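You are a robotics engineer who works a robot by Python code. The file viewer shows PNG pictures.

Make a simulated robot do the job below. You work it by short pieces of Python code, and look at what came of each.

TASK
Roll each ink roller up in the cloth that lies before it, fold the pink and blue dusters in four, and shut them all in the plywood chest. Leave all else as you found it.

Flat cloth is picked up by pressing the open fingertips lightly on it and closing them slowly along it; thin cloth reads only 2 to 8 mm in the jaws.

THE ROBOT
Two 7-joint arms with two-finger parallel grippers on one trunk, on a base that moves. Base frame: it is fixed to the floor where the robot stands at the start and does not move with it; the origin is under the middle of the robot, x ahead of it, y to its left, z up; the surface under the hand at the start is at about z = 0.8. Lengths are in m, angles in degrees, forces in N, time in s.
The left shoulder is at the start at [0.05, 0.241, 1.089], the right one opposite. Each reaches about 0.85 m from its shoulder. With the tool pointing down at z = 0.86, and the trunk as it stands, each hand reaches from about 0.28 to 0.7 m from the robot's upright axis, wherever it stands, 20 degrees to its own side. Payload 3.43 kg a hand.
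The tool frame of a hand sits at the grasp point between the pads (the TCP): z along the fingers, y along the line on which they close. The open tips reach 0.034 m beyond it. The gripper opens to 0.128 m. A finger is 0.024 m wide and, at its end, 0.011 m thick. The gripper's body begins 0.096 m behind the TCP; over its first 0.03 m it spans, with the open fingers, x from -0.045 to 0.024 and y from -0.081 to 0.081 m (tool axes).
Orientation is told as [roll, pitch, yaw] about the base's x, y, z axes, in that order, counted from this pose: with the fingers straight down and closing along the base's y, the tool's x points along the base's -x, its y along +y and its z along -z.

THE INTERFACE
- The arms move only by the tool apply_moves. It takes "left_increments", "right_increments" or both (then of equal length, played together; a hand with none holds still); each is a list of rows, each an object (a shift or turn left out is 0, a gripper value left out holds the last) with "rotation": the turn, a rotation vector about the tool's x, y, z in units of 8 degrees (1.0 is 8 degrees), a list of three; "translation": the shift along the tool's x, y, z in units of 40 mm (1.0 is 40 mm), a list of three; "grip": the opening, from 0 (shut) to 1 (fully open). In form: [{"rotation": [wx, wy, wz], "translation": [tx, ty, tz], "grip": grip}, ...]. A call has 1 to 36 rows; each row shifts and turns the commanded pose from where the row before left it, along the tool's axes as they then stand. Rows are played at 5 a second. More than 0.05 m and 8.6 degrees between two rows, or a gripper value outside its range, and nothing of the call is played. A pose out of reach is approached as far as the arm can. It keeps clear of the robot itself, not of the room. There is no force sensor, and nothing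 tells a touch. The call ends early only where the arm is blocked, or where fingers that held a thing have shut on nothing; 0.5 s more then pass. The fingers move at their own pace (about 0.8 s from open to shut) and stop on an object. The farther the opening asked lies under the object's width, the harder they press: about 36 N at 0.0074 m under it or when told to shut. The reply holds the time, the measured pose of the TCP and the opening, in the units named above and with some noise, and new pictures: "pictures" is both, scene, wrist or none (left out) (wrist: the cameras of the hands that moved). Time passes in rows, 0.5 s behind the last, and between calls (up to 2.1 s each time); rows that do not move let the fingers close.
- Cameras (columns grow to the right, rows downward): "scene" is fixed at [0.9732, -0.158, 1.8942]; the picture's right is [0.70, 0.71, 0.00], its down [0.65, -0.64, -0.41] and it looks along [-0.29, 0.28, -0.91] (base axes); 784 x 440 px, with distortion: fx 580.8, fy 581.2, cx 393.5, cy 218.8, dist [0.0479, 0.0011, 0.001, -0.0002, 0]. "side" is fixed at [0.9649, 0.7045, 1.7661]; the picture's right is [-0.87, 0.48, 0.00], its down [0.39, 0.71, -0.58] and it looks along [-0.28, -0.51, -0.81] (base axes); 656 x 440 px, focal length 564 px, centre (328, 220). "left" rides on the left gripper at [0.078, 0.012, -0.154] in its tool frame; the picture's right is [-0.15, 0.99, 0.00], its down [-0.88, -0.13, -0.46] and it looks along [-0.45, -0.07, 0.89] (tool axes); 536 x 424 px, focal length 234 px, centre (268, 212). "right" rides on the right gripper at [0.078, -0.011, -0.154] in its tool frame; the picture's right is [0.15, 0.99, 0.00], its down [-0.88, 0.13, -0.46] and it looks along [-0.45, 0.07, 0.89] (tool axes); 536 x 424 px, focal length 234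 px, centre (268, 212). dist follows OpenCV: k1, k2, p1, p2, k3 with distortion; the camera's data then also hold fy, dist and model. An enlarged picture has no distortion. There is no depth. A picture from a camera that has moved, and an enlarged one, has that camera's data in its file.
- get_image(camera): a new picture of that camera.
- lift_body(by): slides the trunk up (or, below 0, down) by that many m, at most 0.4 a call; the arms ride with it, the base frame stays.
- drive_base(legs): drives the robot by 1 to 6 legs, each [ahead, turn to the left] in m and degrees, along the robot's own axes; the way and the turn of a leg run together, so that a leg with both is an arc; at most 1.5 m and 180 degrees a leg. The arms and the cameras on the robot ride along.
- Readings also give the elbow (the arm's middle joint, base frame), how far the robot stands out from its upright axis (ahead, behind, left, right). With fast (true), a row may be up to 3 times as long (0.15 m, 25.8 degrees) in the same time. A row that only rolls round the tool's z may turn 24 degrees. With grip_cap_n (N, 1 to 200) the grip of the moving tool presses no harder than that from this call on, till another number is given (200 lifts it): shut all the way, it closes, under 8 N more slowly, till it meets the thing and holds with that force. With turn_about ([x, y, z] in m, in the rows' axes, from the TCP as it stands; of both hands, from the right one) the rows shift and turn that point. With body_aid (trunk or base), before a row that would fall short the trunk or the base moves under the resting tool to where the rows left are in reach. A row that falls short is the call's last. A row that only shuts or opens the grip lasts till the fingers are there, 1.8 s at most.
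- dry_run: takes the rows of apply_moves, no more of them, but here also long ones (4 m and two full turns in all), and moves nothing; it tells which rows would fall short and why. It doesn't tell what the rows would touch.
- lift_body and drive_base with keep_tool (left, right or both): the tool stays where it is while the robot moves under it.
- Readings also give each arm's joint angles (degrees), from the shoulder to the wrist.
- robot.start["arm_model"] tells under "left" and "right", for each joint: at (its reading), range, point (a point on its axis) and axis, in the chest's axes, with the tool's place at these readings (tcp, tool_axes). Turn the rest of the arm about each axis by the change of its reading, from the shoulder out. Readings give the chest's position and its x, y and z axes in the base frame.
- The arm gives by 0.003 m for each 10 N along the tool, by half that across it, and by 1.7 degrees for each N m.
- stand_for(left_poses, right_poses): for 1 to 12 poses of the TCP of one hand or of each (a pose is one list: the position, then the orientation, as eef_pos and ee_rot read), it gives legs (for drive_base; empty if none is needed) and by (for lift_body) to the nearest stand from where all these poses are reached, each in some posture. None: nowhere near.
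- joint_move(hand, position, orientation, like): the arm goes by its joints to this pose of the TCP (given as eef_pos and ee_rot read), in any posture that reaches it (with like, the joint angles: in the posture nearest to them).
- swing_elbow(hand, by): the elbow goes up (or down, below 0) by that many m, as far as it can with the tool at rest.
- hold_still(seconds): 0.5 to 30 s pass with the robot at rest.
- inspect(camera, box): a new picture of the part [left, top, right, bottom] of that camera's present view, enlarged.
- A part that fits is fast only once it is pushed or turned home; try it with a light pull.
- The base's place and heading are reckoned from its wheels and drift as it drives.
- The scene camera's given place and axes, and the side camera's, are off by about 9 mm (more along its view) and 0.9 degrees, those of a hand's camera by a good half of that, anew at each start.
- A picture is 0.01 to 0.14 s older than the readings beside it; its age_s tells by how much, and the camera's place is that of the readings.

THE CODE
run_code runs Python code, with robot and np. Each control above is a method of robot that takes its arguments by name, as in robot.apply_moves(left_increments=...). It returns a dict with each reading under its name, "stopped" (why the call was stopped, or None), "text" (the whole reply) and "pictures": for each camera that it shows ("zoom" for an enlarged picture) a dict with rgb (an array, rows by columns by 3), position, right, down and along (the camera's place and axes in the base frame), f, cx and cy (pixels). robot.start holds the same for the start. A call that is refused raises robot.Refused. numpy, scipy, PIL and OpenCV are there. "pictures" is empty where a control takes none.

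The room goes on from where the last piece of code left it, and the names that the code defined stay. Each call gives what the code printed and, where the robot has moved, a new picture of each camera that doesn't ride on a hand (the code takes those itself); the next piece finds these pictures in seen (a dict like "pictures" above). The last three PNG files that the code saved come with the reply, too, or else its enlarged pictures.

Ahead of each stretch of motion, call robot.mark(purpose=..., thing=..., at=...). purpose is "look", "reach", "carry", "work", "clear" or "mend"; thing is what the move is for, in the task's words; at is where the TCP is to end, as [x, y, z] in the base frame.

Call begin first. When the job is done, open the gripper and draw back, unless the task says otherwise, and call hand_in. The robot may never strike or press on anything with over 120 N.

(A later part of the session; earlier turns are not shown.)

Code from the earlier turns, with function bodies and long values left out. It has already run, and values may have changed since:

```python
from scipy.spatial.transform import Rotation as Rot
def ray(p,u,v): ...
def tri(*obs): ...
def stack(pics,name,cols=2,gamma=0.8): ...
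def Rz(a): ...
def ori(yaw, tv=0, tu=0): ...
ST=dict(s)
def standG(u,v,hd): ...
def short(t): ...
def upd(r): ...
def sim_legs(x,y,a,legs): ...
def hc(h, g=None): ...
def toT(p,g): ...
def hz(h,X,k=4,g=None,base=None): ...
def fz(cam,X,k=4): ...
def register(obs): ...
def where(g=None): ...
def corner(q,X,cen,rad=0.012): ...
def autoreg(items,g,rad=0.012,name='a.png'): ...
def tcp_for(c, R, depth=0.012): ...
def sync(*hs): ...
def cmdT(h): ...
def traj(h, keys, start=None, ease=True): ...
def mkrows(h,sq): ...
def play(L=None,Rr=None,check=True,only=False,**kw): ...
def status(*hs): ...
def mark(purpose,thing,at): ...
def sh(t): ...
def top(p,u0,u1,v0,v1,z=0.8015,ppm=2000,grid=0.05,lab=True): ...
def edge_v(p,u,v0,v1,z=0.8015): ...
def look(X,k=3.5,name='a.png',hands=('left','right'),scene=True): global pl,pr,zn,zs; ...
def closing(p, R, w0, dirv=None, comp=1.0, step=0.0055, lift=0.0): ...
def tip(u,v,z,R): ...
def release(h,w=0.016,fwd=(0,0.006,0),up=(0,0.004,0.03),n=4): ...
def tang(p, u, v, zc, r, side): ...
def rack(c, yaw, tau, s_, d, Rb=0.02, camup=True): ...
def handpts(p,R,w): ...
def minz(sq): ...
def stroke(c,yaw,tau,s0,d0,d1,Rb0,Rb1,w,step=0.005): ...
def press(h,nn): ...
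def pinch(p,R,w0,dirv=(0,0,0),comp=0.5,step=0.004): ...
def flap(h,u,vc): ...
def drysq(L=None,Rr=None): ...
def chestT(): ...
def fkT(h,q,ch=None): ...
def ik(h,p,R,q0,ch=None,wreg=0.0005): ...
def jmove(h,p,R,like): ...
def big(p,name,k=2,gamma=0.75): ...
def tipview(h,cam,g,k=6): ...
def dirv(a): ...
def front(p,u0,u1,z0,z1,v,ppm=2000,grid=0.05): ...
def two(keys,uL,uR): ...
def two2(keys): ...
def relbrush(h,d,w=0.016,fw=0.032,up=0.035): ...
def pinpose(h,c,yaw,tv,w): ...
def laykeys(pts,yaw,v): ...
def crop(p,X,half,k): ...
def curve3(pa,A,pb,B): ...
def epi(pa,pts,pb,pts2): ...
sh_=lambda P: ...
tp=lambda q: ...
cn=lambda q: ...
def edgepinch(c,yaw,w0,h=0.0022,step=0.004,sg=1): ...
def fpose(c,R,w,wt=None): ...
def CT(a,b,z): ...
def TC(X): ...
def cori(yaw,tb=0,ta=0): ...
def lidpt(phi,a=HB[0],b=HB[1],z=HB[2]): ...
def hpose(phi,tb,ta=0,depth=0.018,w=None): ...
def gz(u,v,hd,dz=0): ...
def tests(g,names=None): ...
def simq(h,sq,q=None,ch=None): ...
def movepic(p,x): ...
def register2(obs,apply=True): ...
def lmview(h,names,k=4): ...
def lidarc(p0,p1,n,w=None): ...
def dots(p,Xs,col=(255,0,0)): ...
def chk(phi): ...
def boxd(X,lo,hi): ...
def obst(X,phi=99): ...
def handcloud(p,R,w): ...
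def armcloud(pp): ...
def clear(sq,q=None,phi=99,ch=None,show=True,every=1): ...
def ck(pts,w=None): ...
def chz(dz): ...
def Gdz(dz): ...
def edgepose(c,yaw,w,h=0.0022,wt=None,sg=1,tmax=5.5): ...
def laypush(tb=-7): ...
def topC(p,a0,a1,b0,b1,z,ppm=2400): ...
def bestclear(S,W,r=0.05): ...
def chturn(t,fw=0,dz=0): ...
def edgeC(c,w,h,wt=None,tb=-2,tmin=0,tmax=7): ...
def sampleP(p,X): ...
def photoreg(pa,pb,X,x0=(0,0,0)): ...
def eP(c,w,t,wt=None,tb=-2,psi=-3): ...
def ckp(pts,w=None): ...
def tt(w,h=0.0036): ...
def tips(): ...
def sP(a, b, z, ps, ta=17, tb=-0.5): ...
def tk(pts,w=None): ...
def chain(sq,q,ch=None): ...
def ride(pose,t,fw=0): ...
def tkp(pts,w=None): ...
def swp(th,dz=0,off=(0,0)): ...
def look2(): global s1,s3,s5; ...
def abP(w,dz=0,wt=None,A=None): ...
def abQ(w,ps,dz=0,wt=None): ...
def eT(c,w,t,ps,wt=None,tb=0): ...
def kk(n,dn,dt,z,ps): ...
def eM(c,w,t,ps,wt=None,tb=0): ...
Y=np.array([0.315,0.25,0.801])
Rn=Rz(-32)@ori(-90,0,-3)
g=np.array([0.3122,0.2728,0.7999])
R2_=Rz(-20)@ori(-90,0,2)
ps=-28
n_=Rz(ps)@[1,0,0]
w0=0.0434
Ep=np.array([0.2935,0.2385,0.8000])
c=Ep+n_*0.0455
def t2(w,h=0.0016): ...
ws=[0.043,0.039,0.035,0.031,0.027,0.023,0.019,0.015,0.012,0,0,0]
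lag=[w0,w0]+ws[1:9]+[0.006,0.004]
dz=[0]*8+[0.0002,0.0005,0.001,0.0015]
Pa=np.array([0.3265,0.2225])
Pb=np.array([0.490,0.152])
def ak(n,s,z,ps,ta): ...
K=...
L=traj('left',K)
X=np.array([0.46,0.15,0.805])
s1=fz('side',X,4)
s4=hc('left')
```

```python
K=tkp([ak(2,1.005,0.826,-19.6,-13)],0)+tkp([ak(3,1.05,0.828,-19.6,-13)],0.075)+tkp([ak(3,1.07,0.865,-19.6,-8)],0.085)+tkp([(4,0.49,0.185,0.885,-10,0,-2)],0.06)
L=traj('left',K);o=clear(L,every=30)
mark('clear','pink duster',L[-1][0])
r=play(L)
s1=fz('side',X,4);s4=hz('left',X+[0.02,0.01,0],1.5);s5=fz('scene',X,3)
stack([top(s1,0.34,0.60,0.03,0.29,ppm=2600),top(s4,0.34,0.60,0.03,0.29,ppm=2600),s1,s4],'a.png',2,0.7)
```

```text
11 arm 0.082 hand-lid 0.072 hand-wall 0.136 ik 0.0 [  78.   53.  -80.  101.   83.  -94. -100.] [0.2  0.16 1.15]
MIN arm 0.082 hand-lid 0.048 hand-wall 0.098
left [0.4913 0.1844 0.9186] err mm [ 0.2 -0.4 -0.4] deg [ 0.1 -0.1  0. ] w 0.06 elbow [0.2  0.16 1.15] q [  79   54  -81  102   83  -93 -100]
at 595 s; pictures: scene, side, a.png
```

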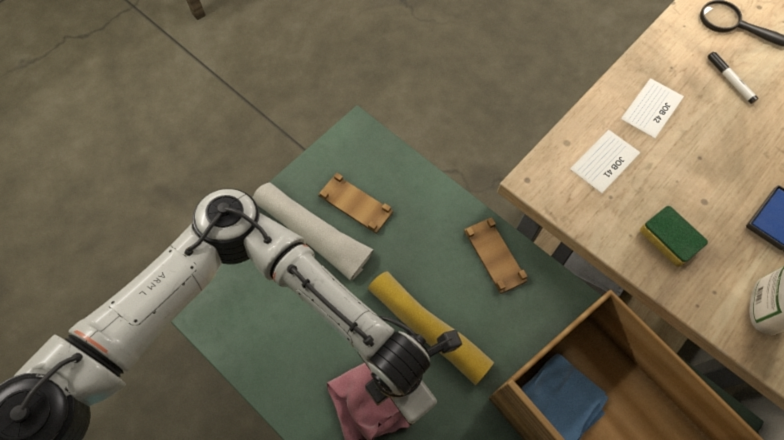

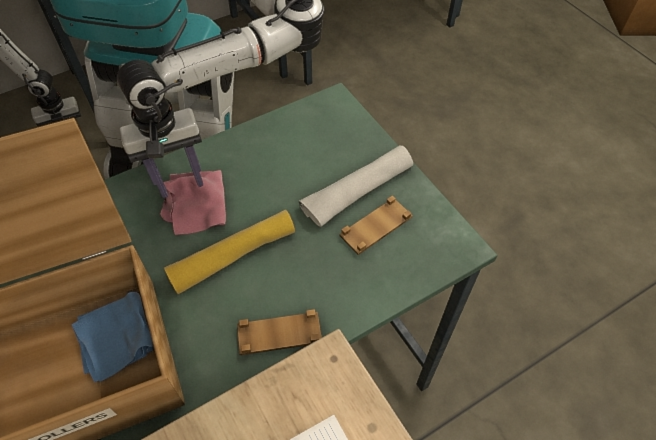

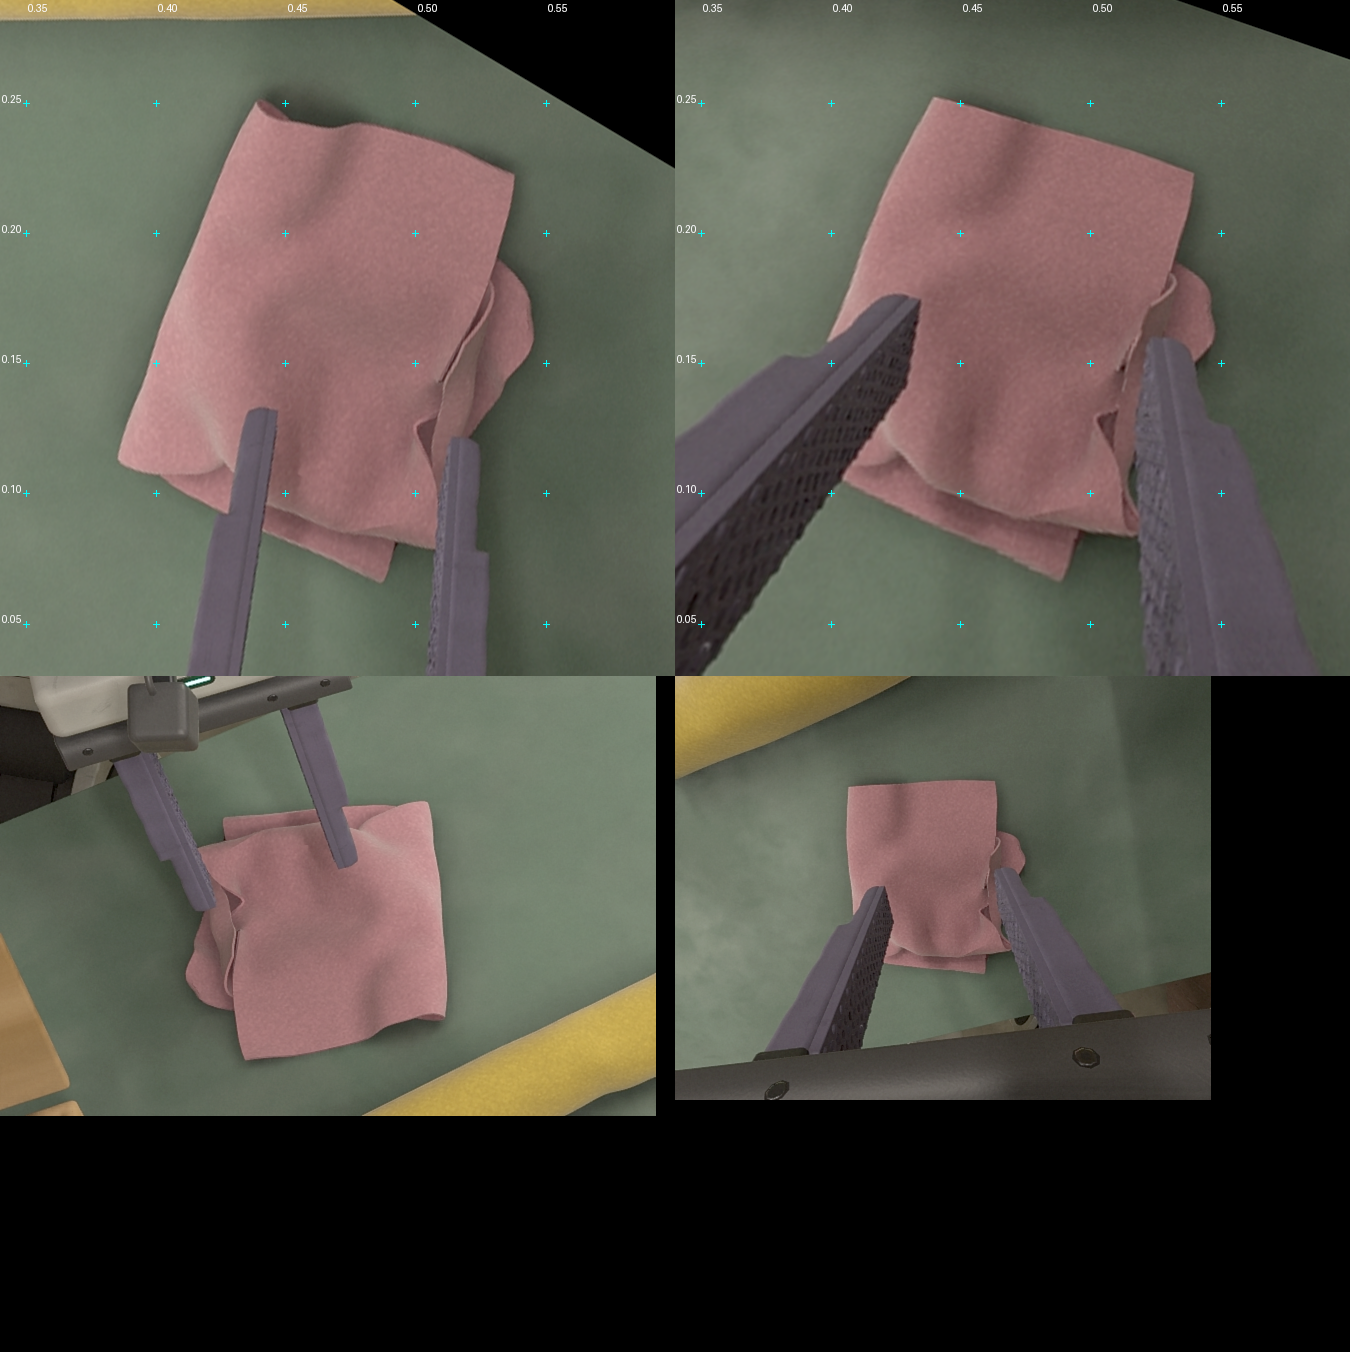

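```python
Z=np.array([0.52,0.15,0.81])
stack([fz('side',Z,8),hz('left',Z+[0,0.02,0],3.5),fz('scene',Z,7),hz('left',Z+[-0.02,-0.04,0],4)],'a.png',2,0.6)
```

```text
at 595 s; pictures: a.png
```

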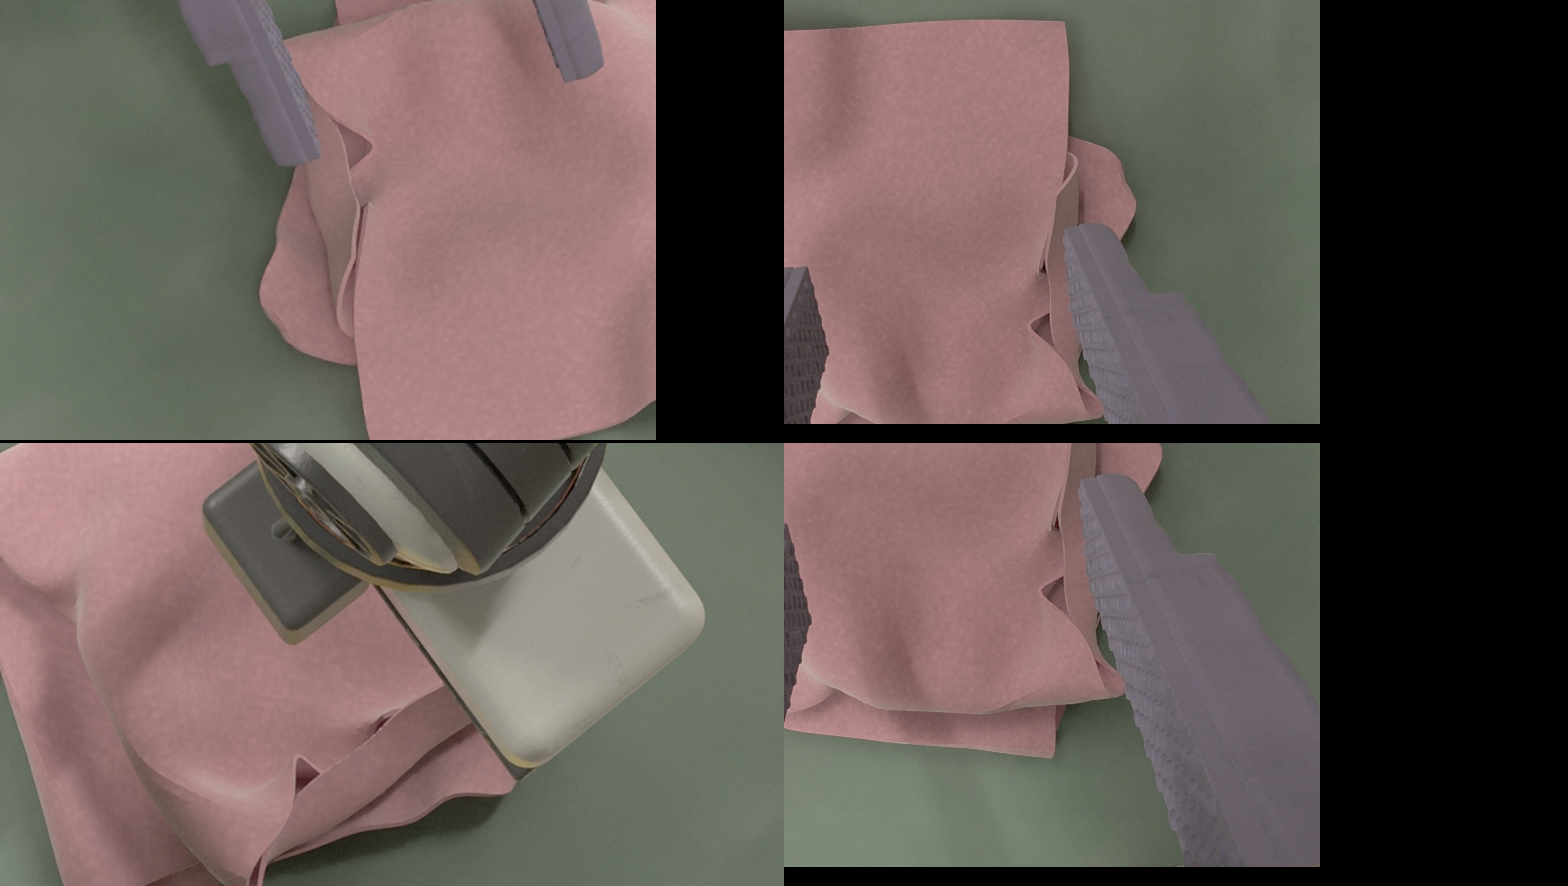

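```python
ps=-22;n_=Rz(ps)@[1,0,0];t_=Rz(ps)@[0,1,0];w0=0.0434
E4=np.array([0.539,0.223,0.7995])-t_*0.0135-n_*(-0.0012);c=E4-n_*0.0455
def t3(w,h=0.0009): return -min(4,np.degrees(np.arctan(h/(w+0.011))))
L=traj('left',[(5,*eM(c+[0,0,0.022],w0,t3(w0),ps)[:2],0.043)])
o=clear(L,every=30)
mark('mend','pink duster',eM(c,0.003,-3,ps)[0])
r=play(L)
Z=np.array([0.52,0.21,0.801]);s4=hz('left',Z,2.2);s1=fz('side',Z,7)
p,R,_=eM(c,w0,t3(w0),ps);cp=[p+R@[x,sg*(w0/2+y),0.034] for sg in(-1,1) for x in(-0.012,0.012) for y in(0,0.011)];cp=[np.r_[k[:2],0.801] for k in cp]
stack([top(dots(s4,cp),0.45,0.58,0.14,0.27,ppm=5000,grid=0.02),top(dots(s1,cp),0.45,0.58,0.14,0.27,ppm=5000,grid=0.02)],'a.png',2,0.7)
```

```text
4 arm 0.053 hand-lid 0.034 hand-wall 0.067 ik 0.0 [  74.   48.  -84.   88.   79.  -85. -119.] [0.23 0.16 1.13]
MIN arm 0.053 hand-lid 0.034 hand-wall 0.067
left [0.5186 0.2165 0.8538] err mm [ 0.  -0.2 -1.2] deg [ 0.1 -0.1  0. ] w 0.0432 elbow [0.23 0.16 1.12] q [  73   48  -83   88   78  -85 -119]
at 596 s; pictures: scene, side, a.png
```

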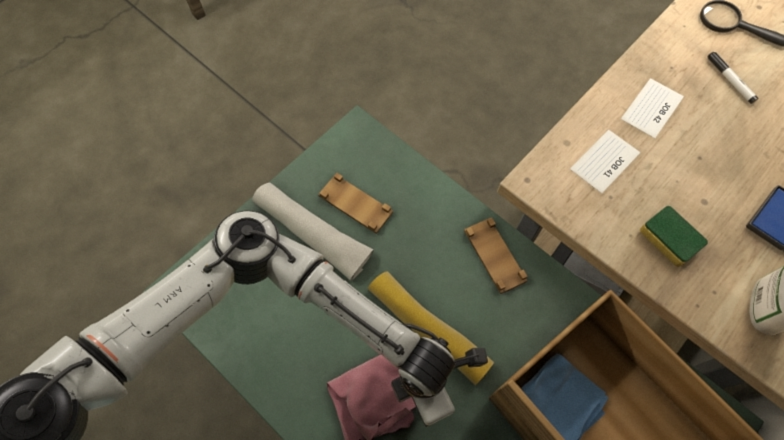

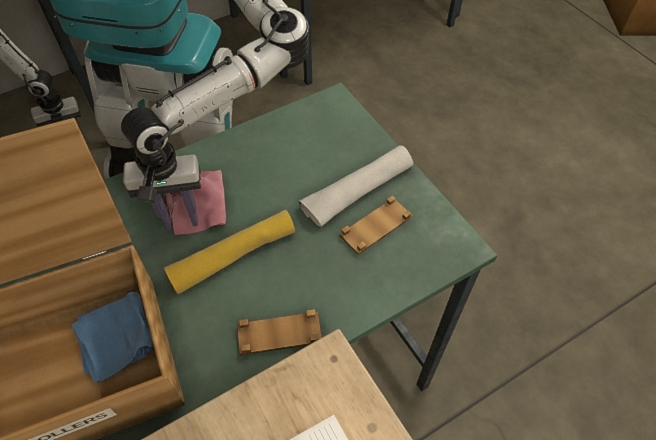

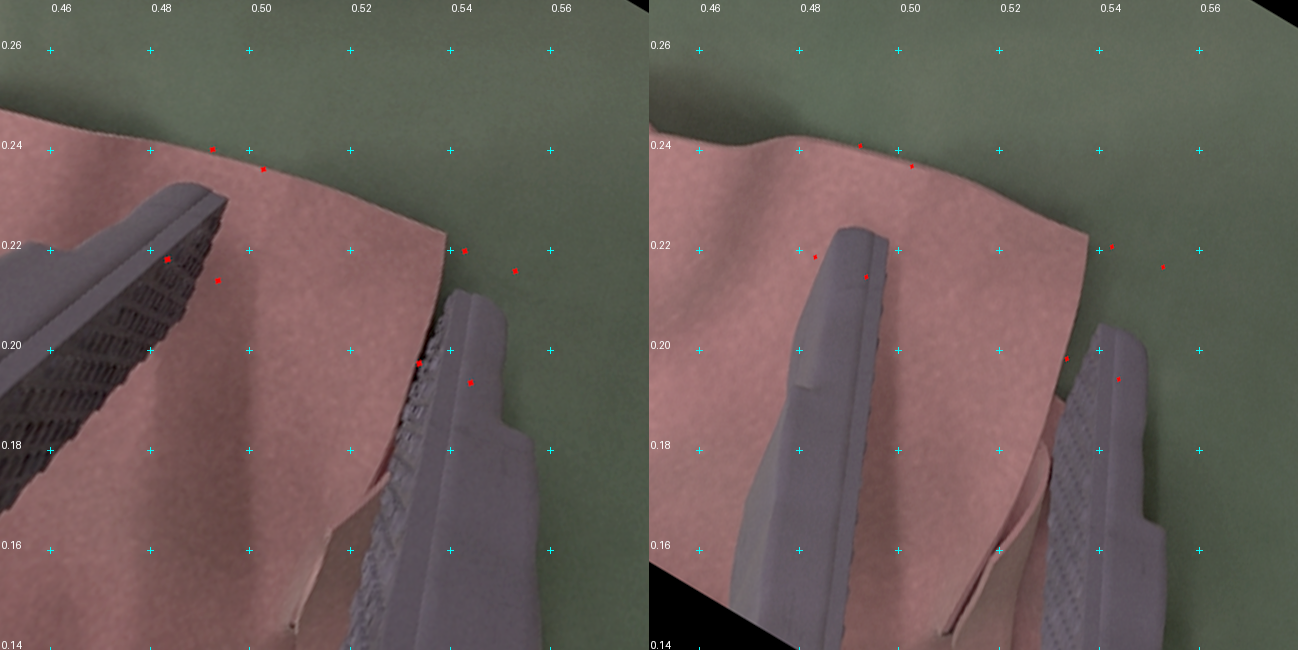

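```python
c=c+t_*0.003+[0,0,0.0002]
L=traj('left',[(2,*eM(c+[0,0,0.007],w0,t3(w0),ps)[:2],0.043),(2,*eM(c,w0,t3(w0),ps)[:2],0.043)])
ws=[0.043,0.039,0.035,0.031,0.027,0.023,0.019,0.015,0.012,0,0,0];lag=[w0,w0]+ws[1:9]+[0.006,0.003];dz=[0]*8+[0.0002,0.0005,0.001,0.0015]
L+=[eM(c+[0,0,d],l,t3(l),ps,wt=w) for w,l,d in zip(ws,lag,dz)]
r=play(L)
if ST['left_width']<0.0028 or ST['left_width']>0.006:
    K=tkp([(3,0.499,0.222,0.826,-23,0,0),(4,0.492,0.199,0.832,-32,0,0),(2,0.4885,0.194,0.822,-34,0,0)],0)
    r=play(traj('left',K))
s1=fz('side',X,4);s4=hz('left',X+[0.02,0.01,0],1.5)
stack([top(s1,0.34,0.60,0.03,0.29,ppm=2600),top(s4,0.34,0.60,0.03,0.29,ppm=2600),s1,s4],'a.png',2,0.7)
```

```text
left [0.5041 0.2256 0.836 ] err mm [ 1.6 -0.8  1.3] deg [-0.3 -0.1 -0.2] w 0.0024 elbow [0.23 0.16 1.12] q [  72   47  -84   86   76  -85 -120]
left [0.4885 0.1939 0.8549] err mm [ 0.  -0.1 -1.1] deg [-0.2  0.  -0.1] w 0.0024 elbow [0.19 0.16 1.13] q [  73   54  -84   98   79  -84 -128]
at 603 s; pictures: scene, side, a.png
```

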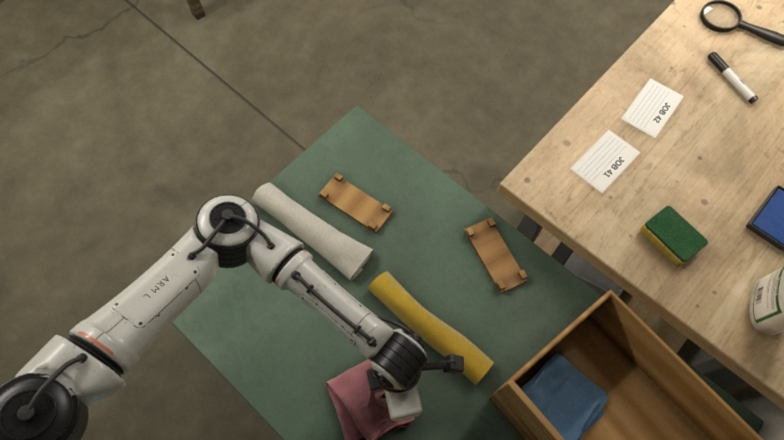

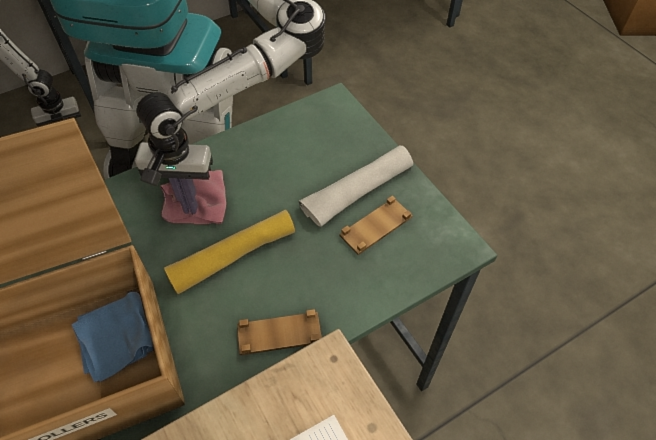

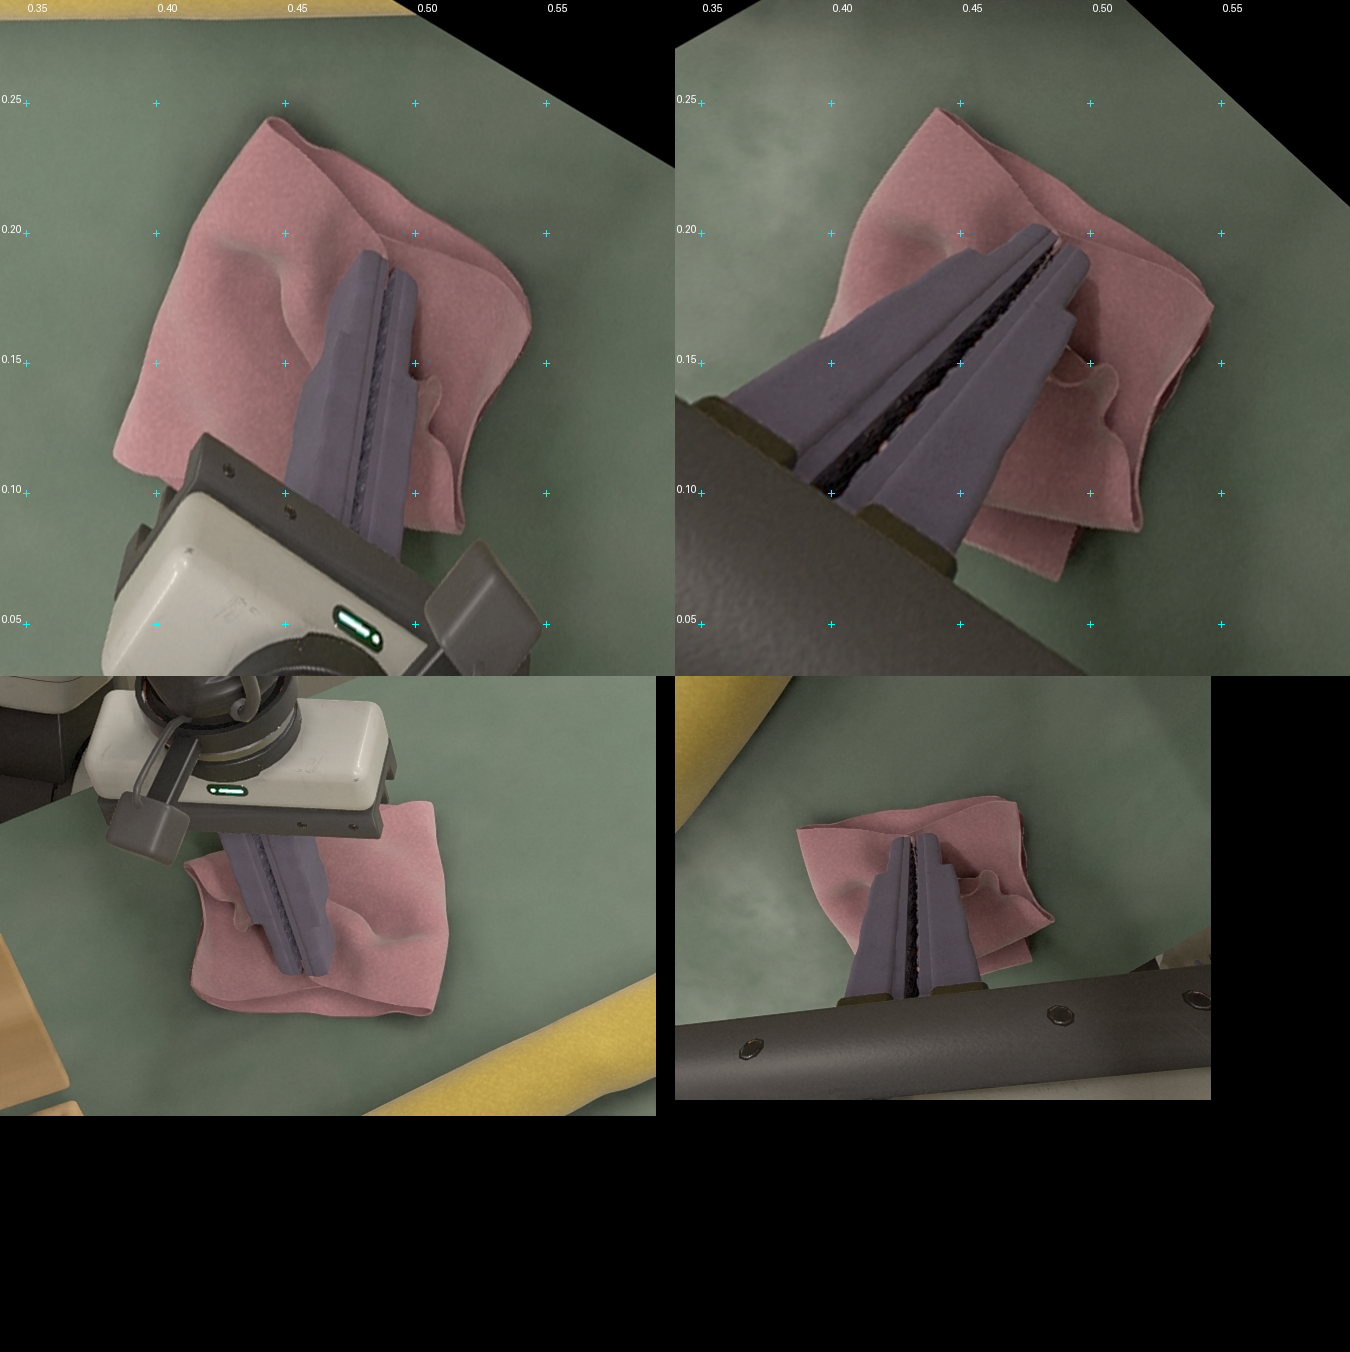

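```python
status()
```

```text
left [0.4885 0.1939 0.8549] err mm [ 0.  -0.1 -1.1] deg [-0.2  0.  -0.1] w 0.0024 elbow [0.19 0.16 1.13] q [  73   54  -84   98   79  -84 -128]
right [ 0.6658 -0.5762  0.4224] err mm [-0.2  0.  -0.1] deg [-0.  -0.   0.1] w 0.0209 elbow [ 0.74 -0.61  0.95] q [  0  44 -97  63 -14 -19  72]
at 603 s; pictures: none, as the robot has not moved
```

```python
Xp=np.array([0.48,0.16,0.803])
ps=fz('scene',Xp,5);pd=fz('side',Xp,5);ph=hc('left');pz=hz('left',Xp+[0.02,0,0],3)
stack([top(ps,0.36,0.62,0.03,0.29,ppm=2400),top(pd,0.36,0.62,0.03,0.29,ppm=2400),top(ph,0.36,0.62,0.03,0.29,ppm=2400),pz],'a.png',2)
stack([ps,pd],'b.png',2)
```

```text
at 603 s; pictures: a.png, b.png
```

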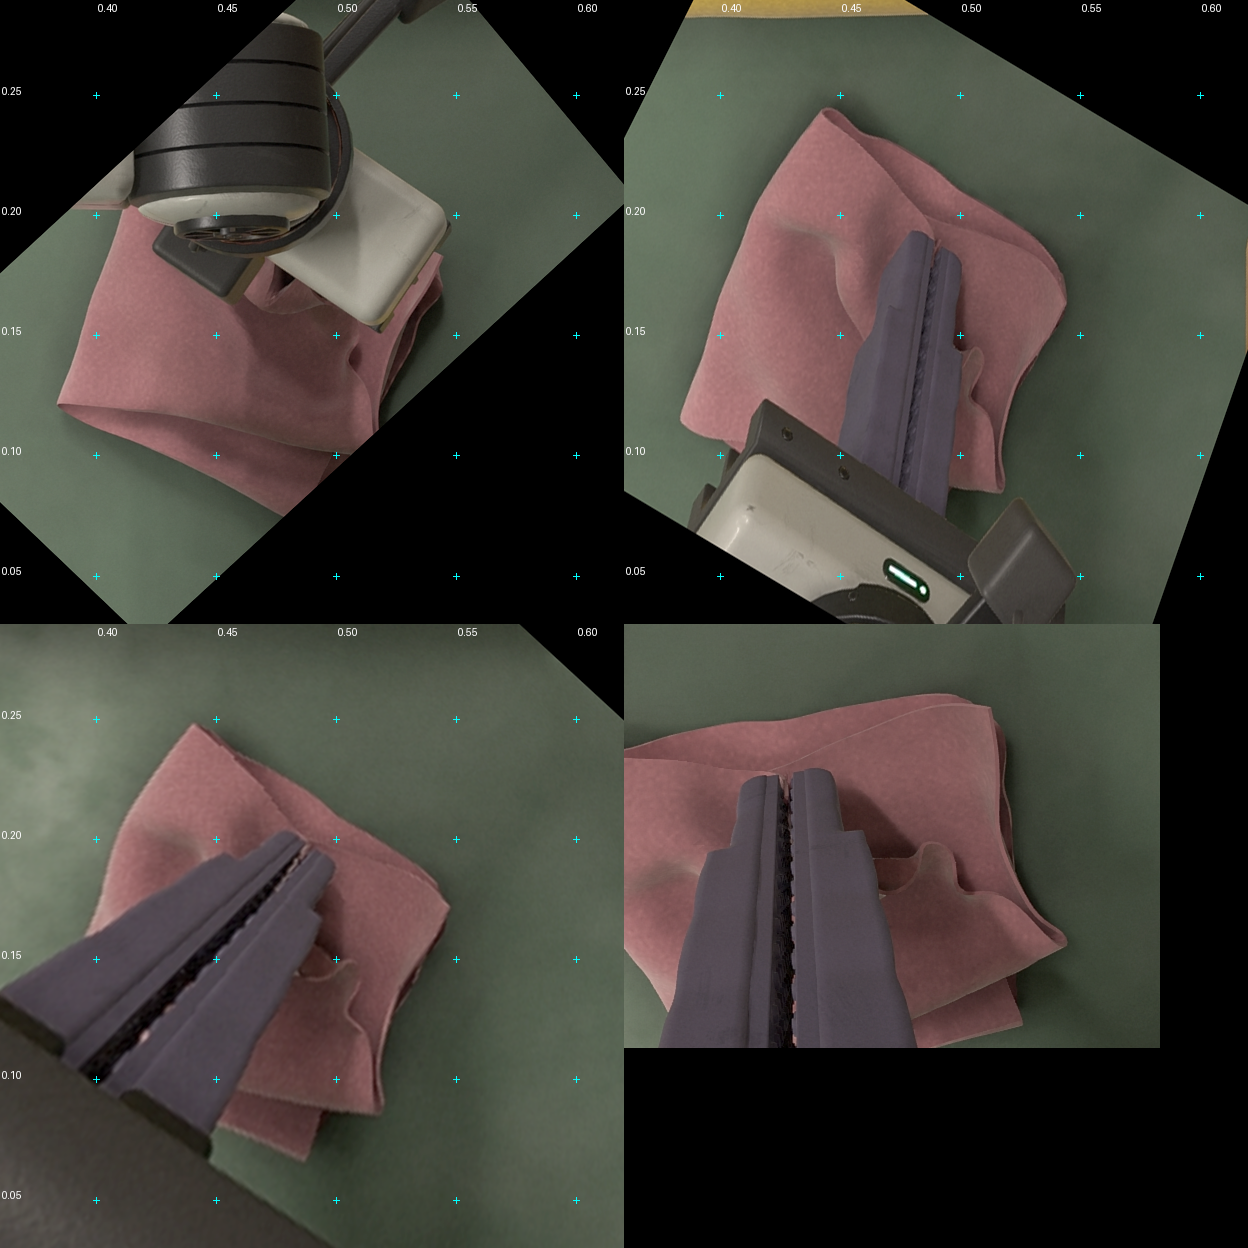

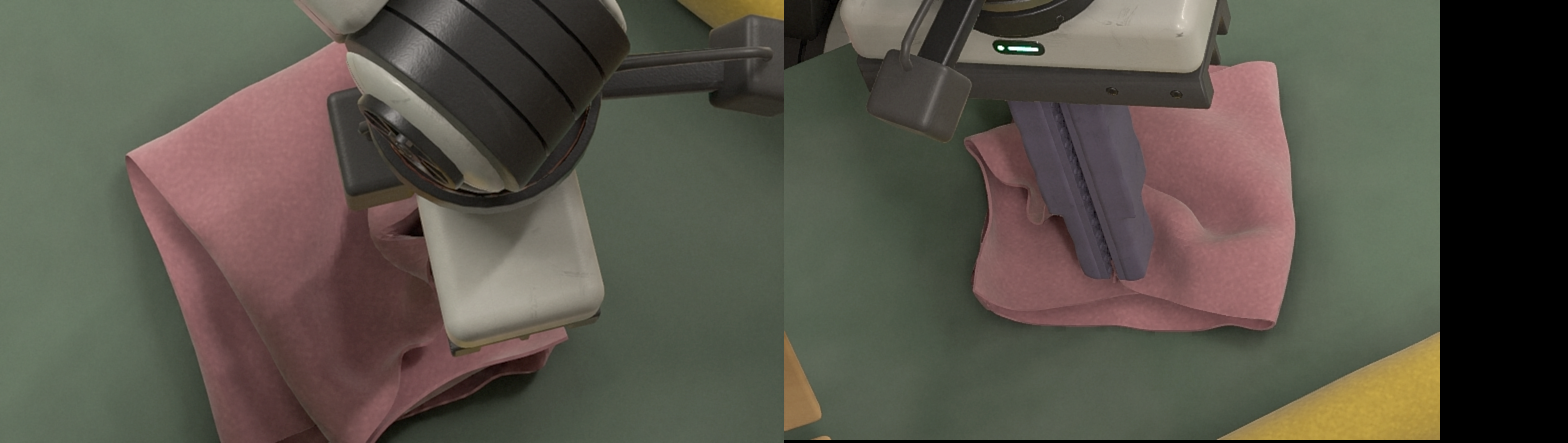

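```python
mark('mend','pink duster',[0.494,0.198,0.853])
L=traj('left',tkp([(3,0.494,0.198,0.819,-34,0,0)],0.0))
play(L)
L=traj('left',tkp([(5,0.497,0.196,0.821,-34,0,0)],0.06)+tkp([(4,0.485,0.185,0.885,-20,0,0)],0.06))
mark('clear','pink duster',[0.485,0.185,0.919])
play(L)
ps=fz('scene',Xp,5);pd=fz('side',Xp,5);ph=hc('left');pz=hz('left',Xp+[0.02,0,0],3)
stack([top(ps,0.36,0.62,0.03,0.29,ppm=2400),top(pd,0.36,0.62,0.03,0.29,ppm=2400),top(ph,0.36,0.62,0.03,0.29,ppm=2400),pz],'a.png',2)
stack([ps,pd],'b.png',2)
```

```text
left [0.4941 0.198  0.852 ] err mm [ 0.1  0.  -1. ] deg [-0.2  0.  -0.1] w 0.0024 elbow [0.2  0.16 1.13] q [  73   53  -84   96   79  -83 -128]
left [0.4848 0.1852 0.9184] err mm [-0.2  0.2 -0.6] deg [-0.1  0.   0.3] w 0.0605 elbow [0.19 0.16 1.15] q [  78   56  -80  103   84  -92 -111]
at 620 s; pictures: scene, side, a.png, b.png
```

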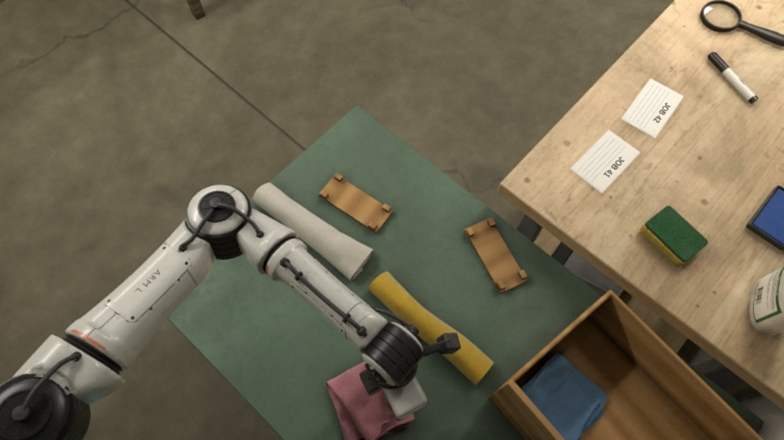

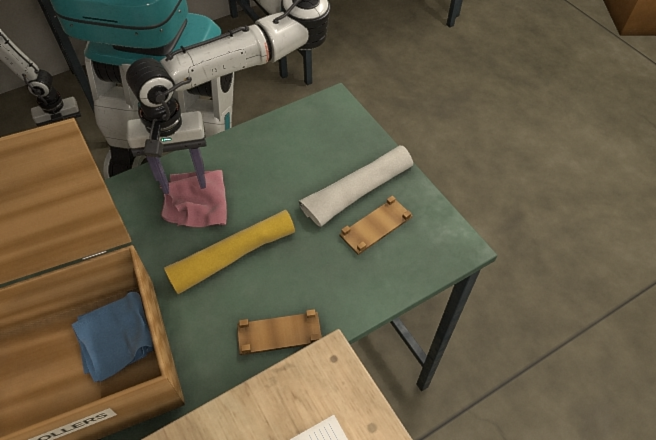

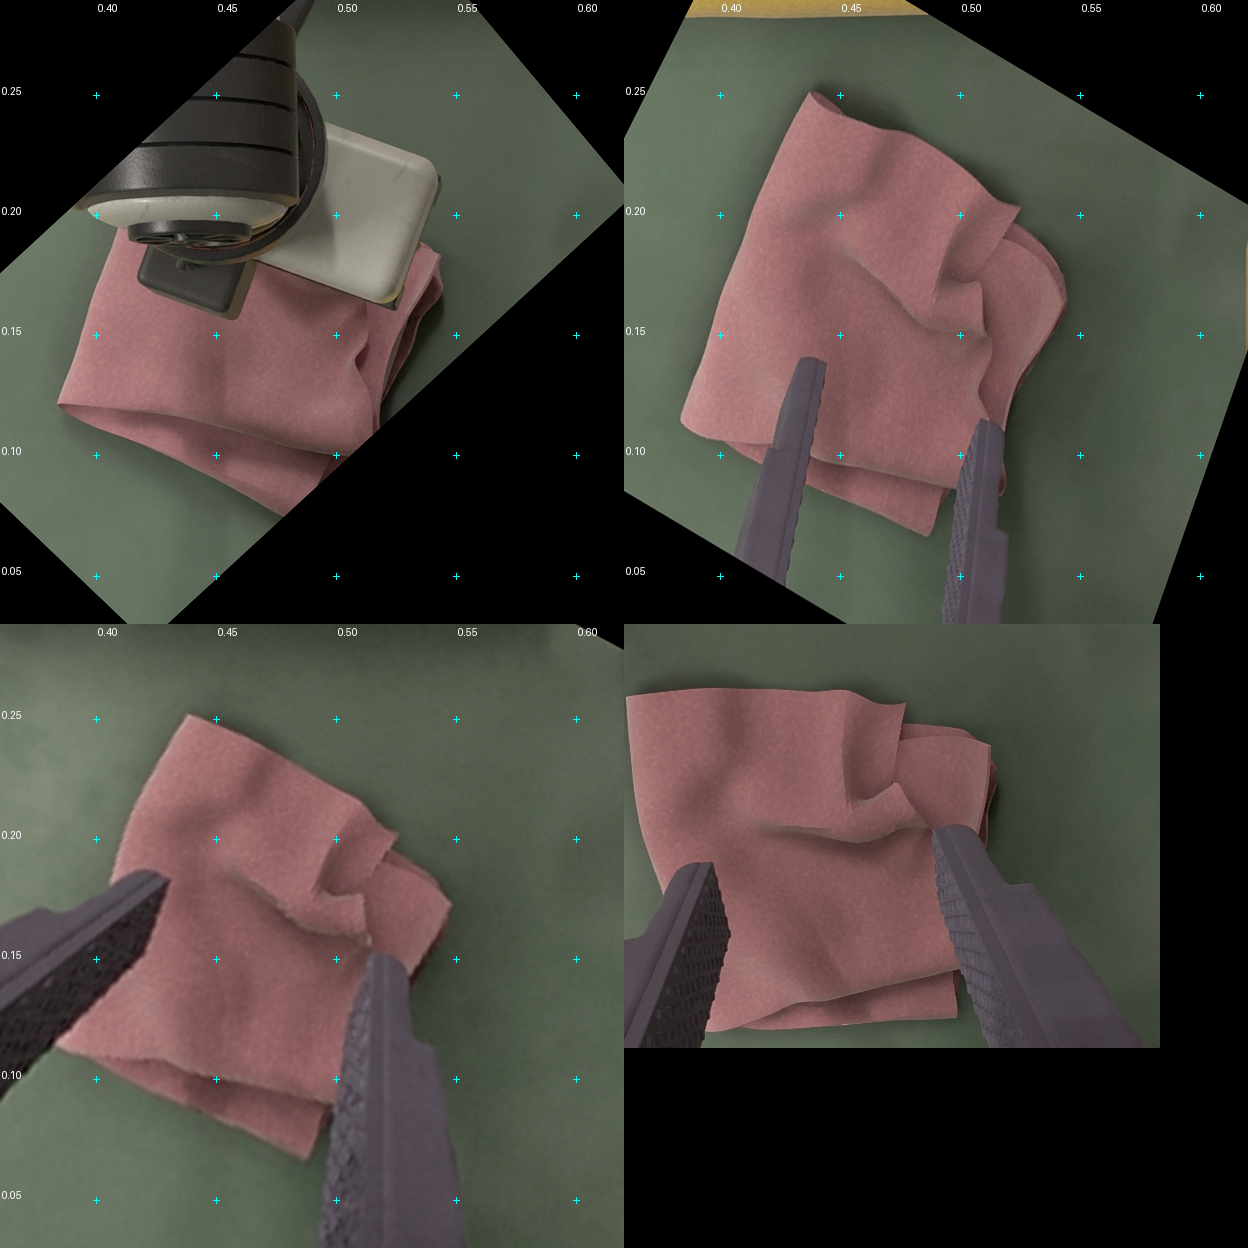

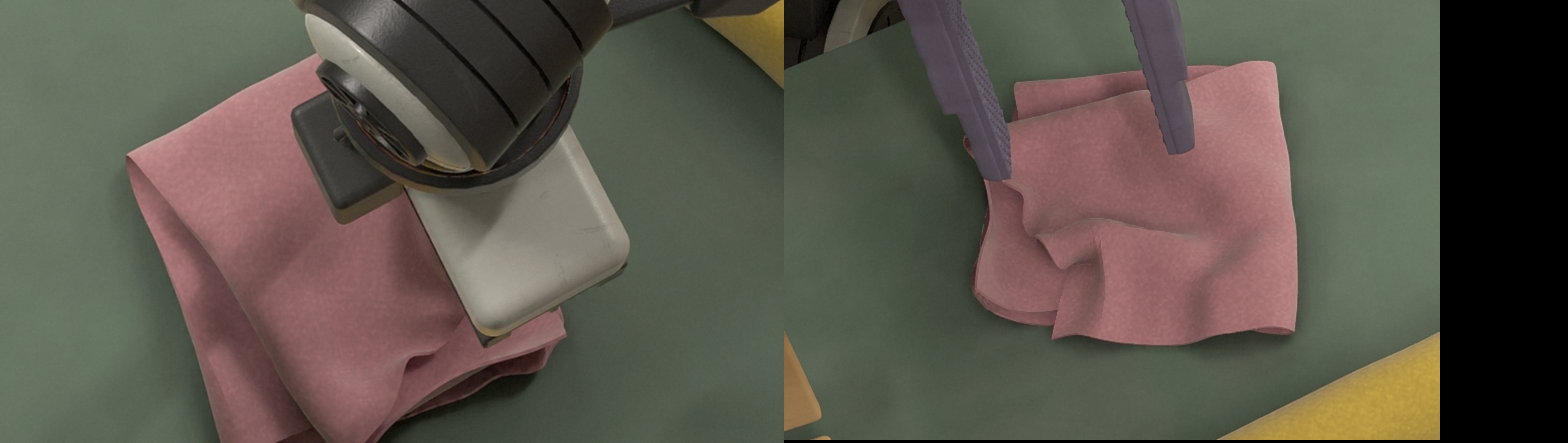

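```python
names=[k for k in list(globals())[-70:]]
for k in names:
    v=globals()[k]
    if isinstance(v,(float,int,np.floating)) or (isinstance(v,np.ndarray) and v.size<=4): print(k,np.round(v,4))
for k in ['c','c0','c1','zc','zp','z0','ws']:
    if k in globals(): print('>>',k,globals()[k])
pz6=hz('left',[0.51,0.18,0.805],5);pd6=fz('side',[0.51,0.18,0.805],6)
stack([pz6,pd6],'a.png',2,gamma=0.7)
```

```text
PS -8
TB -0.5
c2 [0.8444 0.3736 0.8106]
c3 [0.8444 0.3736 0.8096]
g0 [0.2462 0.131  0.7998]
A0 [0.3162 0.2472 0.7994]
wA 0.0587
Y [0.315 0.25  0.801]
n_ [ 0.9272 -0.3746  0.    ]
t_ [0.3746 0.9272 0.    ]
n4 [ 0.848  -0.5299  0.    ]
t4 [0.5299 0.848  0.    ]
P0 [0.3524 0.2397 0.    ]
cw [0.4305 0.178  0.8005]
tt_ [0.5736 0.8192 0.    ]
E0 [0.41   0.224  0.8002]
cc [0.4047 0.2033 0.    ]
Ep [0.2935 0.2385 0.8   ]
Pa [0.3265 0.2225]
Pb [0.49  0.152]
E4 [0.5351 0.21   0.7995]
Xp [0.48  0.16  0.803]
>> c [0.494  0.2299 0.7997]
>> c0 [0.8358 0.3779 0.8119]
>> c1 [0.8358 0.3779 0.8112]
>> zp {'position': array([0.844 , 0.1389, 1.1492]), 'right': array([ 0.3885, -0.9179,  0.0804]), 'down': array([-0.8924, -0.3531,  0.2808]), 'along': array([-0.2294, -0.1809, -0.9564]), 'f': 607.8, 'cx': 309.6, 'cy': 223.7, 'age_s': 0.044, 'rgb': array([[[34, 39, 30],
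        [38, 43, 36],
        [38, 43, 38],
        ...,
        [64, 80, 66],
        [64, 81, 65],
        [59, 75, 62]],

       [[36, 41, 32],
        [39, 42, 34],
        [39, 43, 37],
        ...,
        [64, 81, 66],
        [61, 77, 63],
        [57, 70, 57]],

       [[38, 42, 36],
        [38, 42, 37],
        [40, 44, 39],
        ...,
        [66, 82, 67],
        [58, 75, 60],
        [54, 65, 53]],

       ...,

       [[36, 32, 23],
        [31, 28, 21],
        [30, 25, 20],
        ...,
        [47, 43, 49],
        [47, 44, 47],
        [47, 43, 48]],

       [[33, 30, 22],
        [29, 26, 19],
        [31, 27, 21],
        ...,
        [44, 40, 47],
        [46, 43, 48],
        [45, 43, 47]],

       [[34, 29, 22],
        [32, 29, 21],
        [30, 27, 21],
        ...,
        [44, 40, 46],
        [48, 43, 50],
        [49, 44, 51]]], shape=(424, 536, 3), dtype=uint8), 'cam': 'right', 'raw': {'position': array([ 1.1958, -0.0751,  1.1492]), 'right': array([ 0.4608, -0.8838,  0.0804]), 'down': array([-0.8613, -0.4235,  0.2808]), 'along': array([-0.2142, -0.1987, -0.9564]), 'f': 607.8, 'cx': 309.6, 'cy': 223.7, 'age_s': 0.044, 'rgb': array([[[34, 39, 30],
        [38, 43, 36],
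        [38, 43, 38],
        ...,
        [64, 80, 66],
        [64, 81, 65],
        [59, 75, 62]],

       [[36, 41, 32],
        [39, 42, 34],
        [39, 43, 37],
        ...,
        [64, 81, 66],
        [61, 77, 63],
        [57, 70, 57]],

       [[38, 42, 36],
        [38, 42, 37],
        [40, 44, 39],
        ...,
        [66, 82, 67],
        [58, 75, 60],
        [54, 65, 53]],

       ...,

       [[36, 32, 23],
        [31, 28, 21],
        [30, 25, 20],
        ...,
        [47, 43, 49],
        [47, 44, 47],
        [47, 43, 48]],

       [[33, 30, 22],
        [29, 26, 19],
        [31, 27, 21],
        ...,
        [44, 40, 47],
        [46, 43, 48],
        [45, 43, 47]],

       [[34, 29, 22],
        [32, 29, 21],
        [30, 27, 21],
        ...,
        [44, 40, 46],
        [48, 43, 50],
        [49, 44, 51]]], shape=(424, 536, 3), dtype=uint8), 'cam': 'right'}}
>> z0 {'position': array([0.3465, 0.2158, 0.9016]), 'right': array([0.1698, 0.9747, 0.1457]), 'down': array([-0.5619, -0.0258,  0.8268]), 'along': array([ 0.8096, -0.2222,  0.5432]), 'f': 467.3, 'cx': 270.0, 'cy': 304.0, 'age_s': 0.013, 'rgb': array([[[ 32,  22,  13],
        [ 35,  22,  15],
        [ 33,  23,  15],
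        ...,
        [ 92,  69,  41],
        [ 88,  65,  36],
        [ 89,  66,  37]],

       [[ 34,  24,  15],
        [ 34,  23,  16],
        [ 35,  24,  16],
        ...,
        [ 92,  69,  41],
        [ 91,  68,  40],
        [ 91,  68,  40]],

       [[ 33,  24,  16],
        [ 32,  22,  14],
        [ 35,  24,  16],
        ...,
        [ 90,  68,  39],
        [ 91,  69,  40],
        [ 92,  69,  42]],

       ...,

       [[ 57,  41,  30],
        [ 55,  40,  29],
        [ 58,  42,  32],
        ...,
        [135, 124, 108],
        [135, 124, 108],
        [136, 126, 109]],

       [[ 60,  44,  32],
        [ 55,  39,  28],
        [ 55,  38,  28],
        ...,
        [136, 125, 108],
        [137, 126, 109],
        [138, 127, 110]],

       [[ 57,  43,  30],
        [ 56,  41,  30],
        [ 53,  36,  27],
        ...,
        [137, 125, 108],
        [139, 128, 112],
        [139, 129, 112]]], shape=(424, 536, 3), dtype=uint8), 'cam': 'left', 'raw': {'position': array([ 0.7017, -0.0386,  0.9016]), 'right': array([0.1067, 0.9836, 0.1457]), 'down': array([-0.559 , -0.0619,  0.8268]), 'along': array([ 0.8223, -0.1697,  0.5432]), 'f': 467.3, 'cx': 270.0, 'cy': 304.0, 'age_s': 0.013, 'rgb': array([[[ 32,  22,  13],
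        [ 35,  22,  15],
        [ 33,  23,  15],
        ...,
        [ 92,  69,  41],
        [ 88,  65,  36],
        [ 89,  66,  37]],

       [[ 34,  24,  15],
        [ 34,  23,  16],
        [ 35,  24,  16],
        ...,
        [ 92,  69,  41],
        [ 91,  68,  40],
        [ 91,  68,  40]],

       [[ 33,  24,  16],
        [ 32,  22,  14],
        [ 35,  24,  16],
        ...,
        [ 90,  68,  39],
        [ 91,  69,  40],
        [ 92,  69,  42]],

       ...,

       [[ 57,  41,  30],
        [ 55,  40,  29],
        [ 58,  42,  32],
        ...,
        [135, 124, 108],
        [135, 124, 108],
        [136, 126, 109]],

       [[ 60,  44,  32],
        [ 55,  39,  28],
        [ 55,  38,  28],
        ...,
        [136, 125, 108],
        [137, 126, 109],
        [138, 127, 110]],

       [[ 57,  43,  30],
        [ 56,  41,  30],
        [ 53,  36,  27],
        ...,
        [137, 125, 108],
        [139, 128, 112],
        [139, 129, 112]]], shape=(424, 536, 3), dtype=uint8), 'cam': 'left'}}
>> ws [0.043, 0.039, 0.035, 0.031, 0.027, 0.023, 0.019, 0.015, 0.012, 0, 0, 0]
at 620 s; pictures: a.png
```

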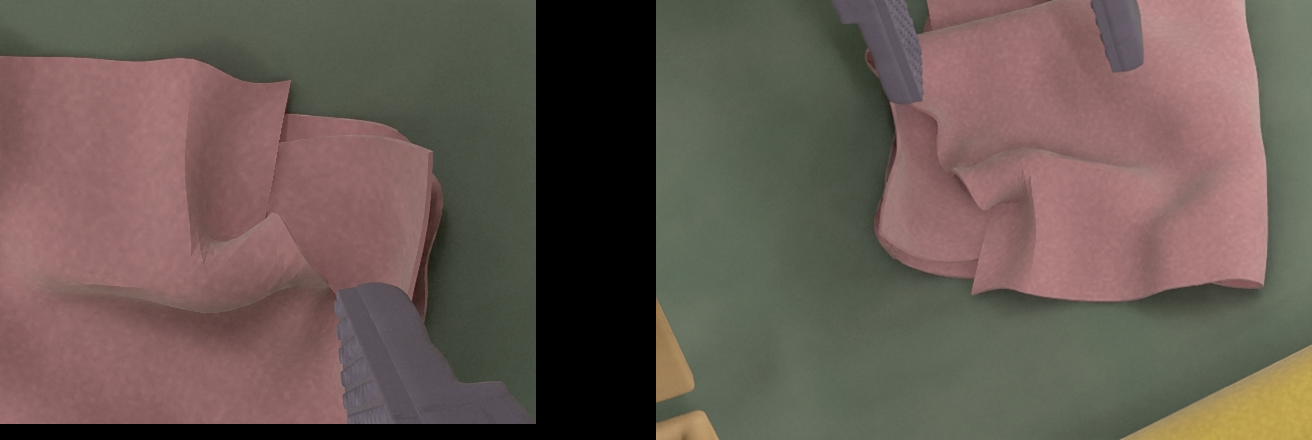

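```python
for nm,a_,b_ in [('#4',(291,80),(973-656,294)),('ridge end',(204,258),(1028-656,174)),('edge bump',(274,213),(987-656,209)),('ridge far',(190,59),(1030-656,293))]:
    X_,e_=tri((pz6,*a_),(pd6,*b_));print(nm,X_.round(4),np.round(e_,4))
def onz(p,x,y,z):
    o,d=ray(p,x,y);return o+d*(z-o[2])/d[2]
for nm,a_,z in [('#3',(432,152),0.808),('L3 far edge',(279,143),0.806),('L1 far edge',(286,114),0.801),('ruck near',(212,311),0.812),('ruck tip',(40,285),0.806),('ruck end',(330,288),0.81)]:
    print(nm,onz(pz6,*a_,z).round(4))
```

```text
#4 [0.5257 0.2022 0.7998] [0.001 0.001]
ridge end [0.4923 0.1818 0.8219] [0.0014 0.0014]
edge bump [0.5095 0.181  0.8127] [0.0015 0.0015]
ridge far [0.509  0.2176 0.8072] [0.0006 0.0006]
#3 [0.5472 0.1752 0.808 ]
L3 far edge [0.5185 0.1924 0.806 ]
L1 far edge [0.5226 0.1962 0.801 ]
ruck near [0.4885 0.1669 0.812 ]
ruck tip [0.4554 0.1896 0.806 ]
ruck end [0.5146 0.1582 0.81  ]
at 620 s; pictures: none, as the robot has not moved
```

```python
cp=np.array([0.507,0.188,0.8035]);PS=76
up_=lambda z:cp+[0,0,z]
keys=[(13,*eT(up_(0.032)+[0.002,0.006,0],0.045,0,PS)),(3,*eT(up_(0.006),0.045,-0.4,PS)),(2,*eT(cp,0.045,-0.4,PS))]
L=traj('left',keys)
print(max(Rot.from_matrix(a[1].T@b[1]).magnitude() for a,b in zip(L,L[1:]))*57.3)
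mark('mend','pink duster',keys[-1][1])
r=play(L)
ph=hc('left');pz=hz('left',[0.5,0.16,0.805],2.5);pd=fz('side',Xp,5);ps=fz('scene',Xp,5)
stack([ph,pz,pd,ps],'a.png',2,gamma=0.7)
```

```text
10.272106570285798
Traceback (most recent call last):
  File "code264", line 7, in <module>
    r=play(L)
  File "code22", line 42, in play
    r=upd(robot.apply_moves(**{h+'_increments':rw[i:i+36] for h,rw in rows.items()},**kw))
          ~~~~~~~~~~~~~~~~~^^^^^^^^^^^^^^^^^^^^^^^^^^^^^^^^^^^^^^^^^^^^^^^^^^^^^^^^^^^^^^
Refused: row 4 steps farther than a row can; nothing moved
at 620 s; pictures: scene, side
```

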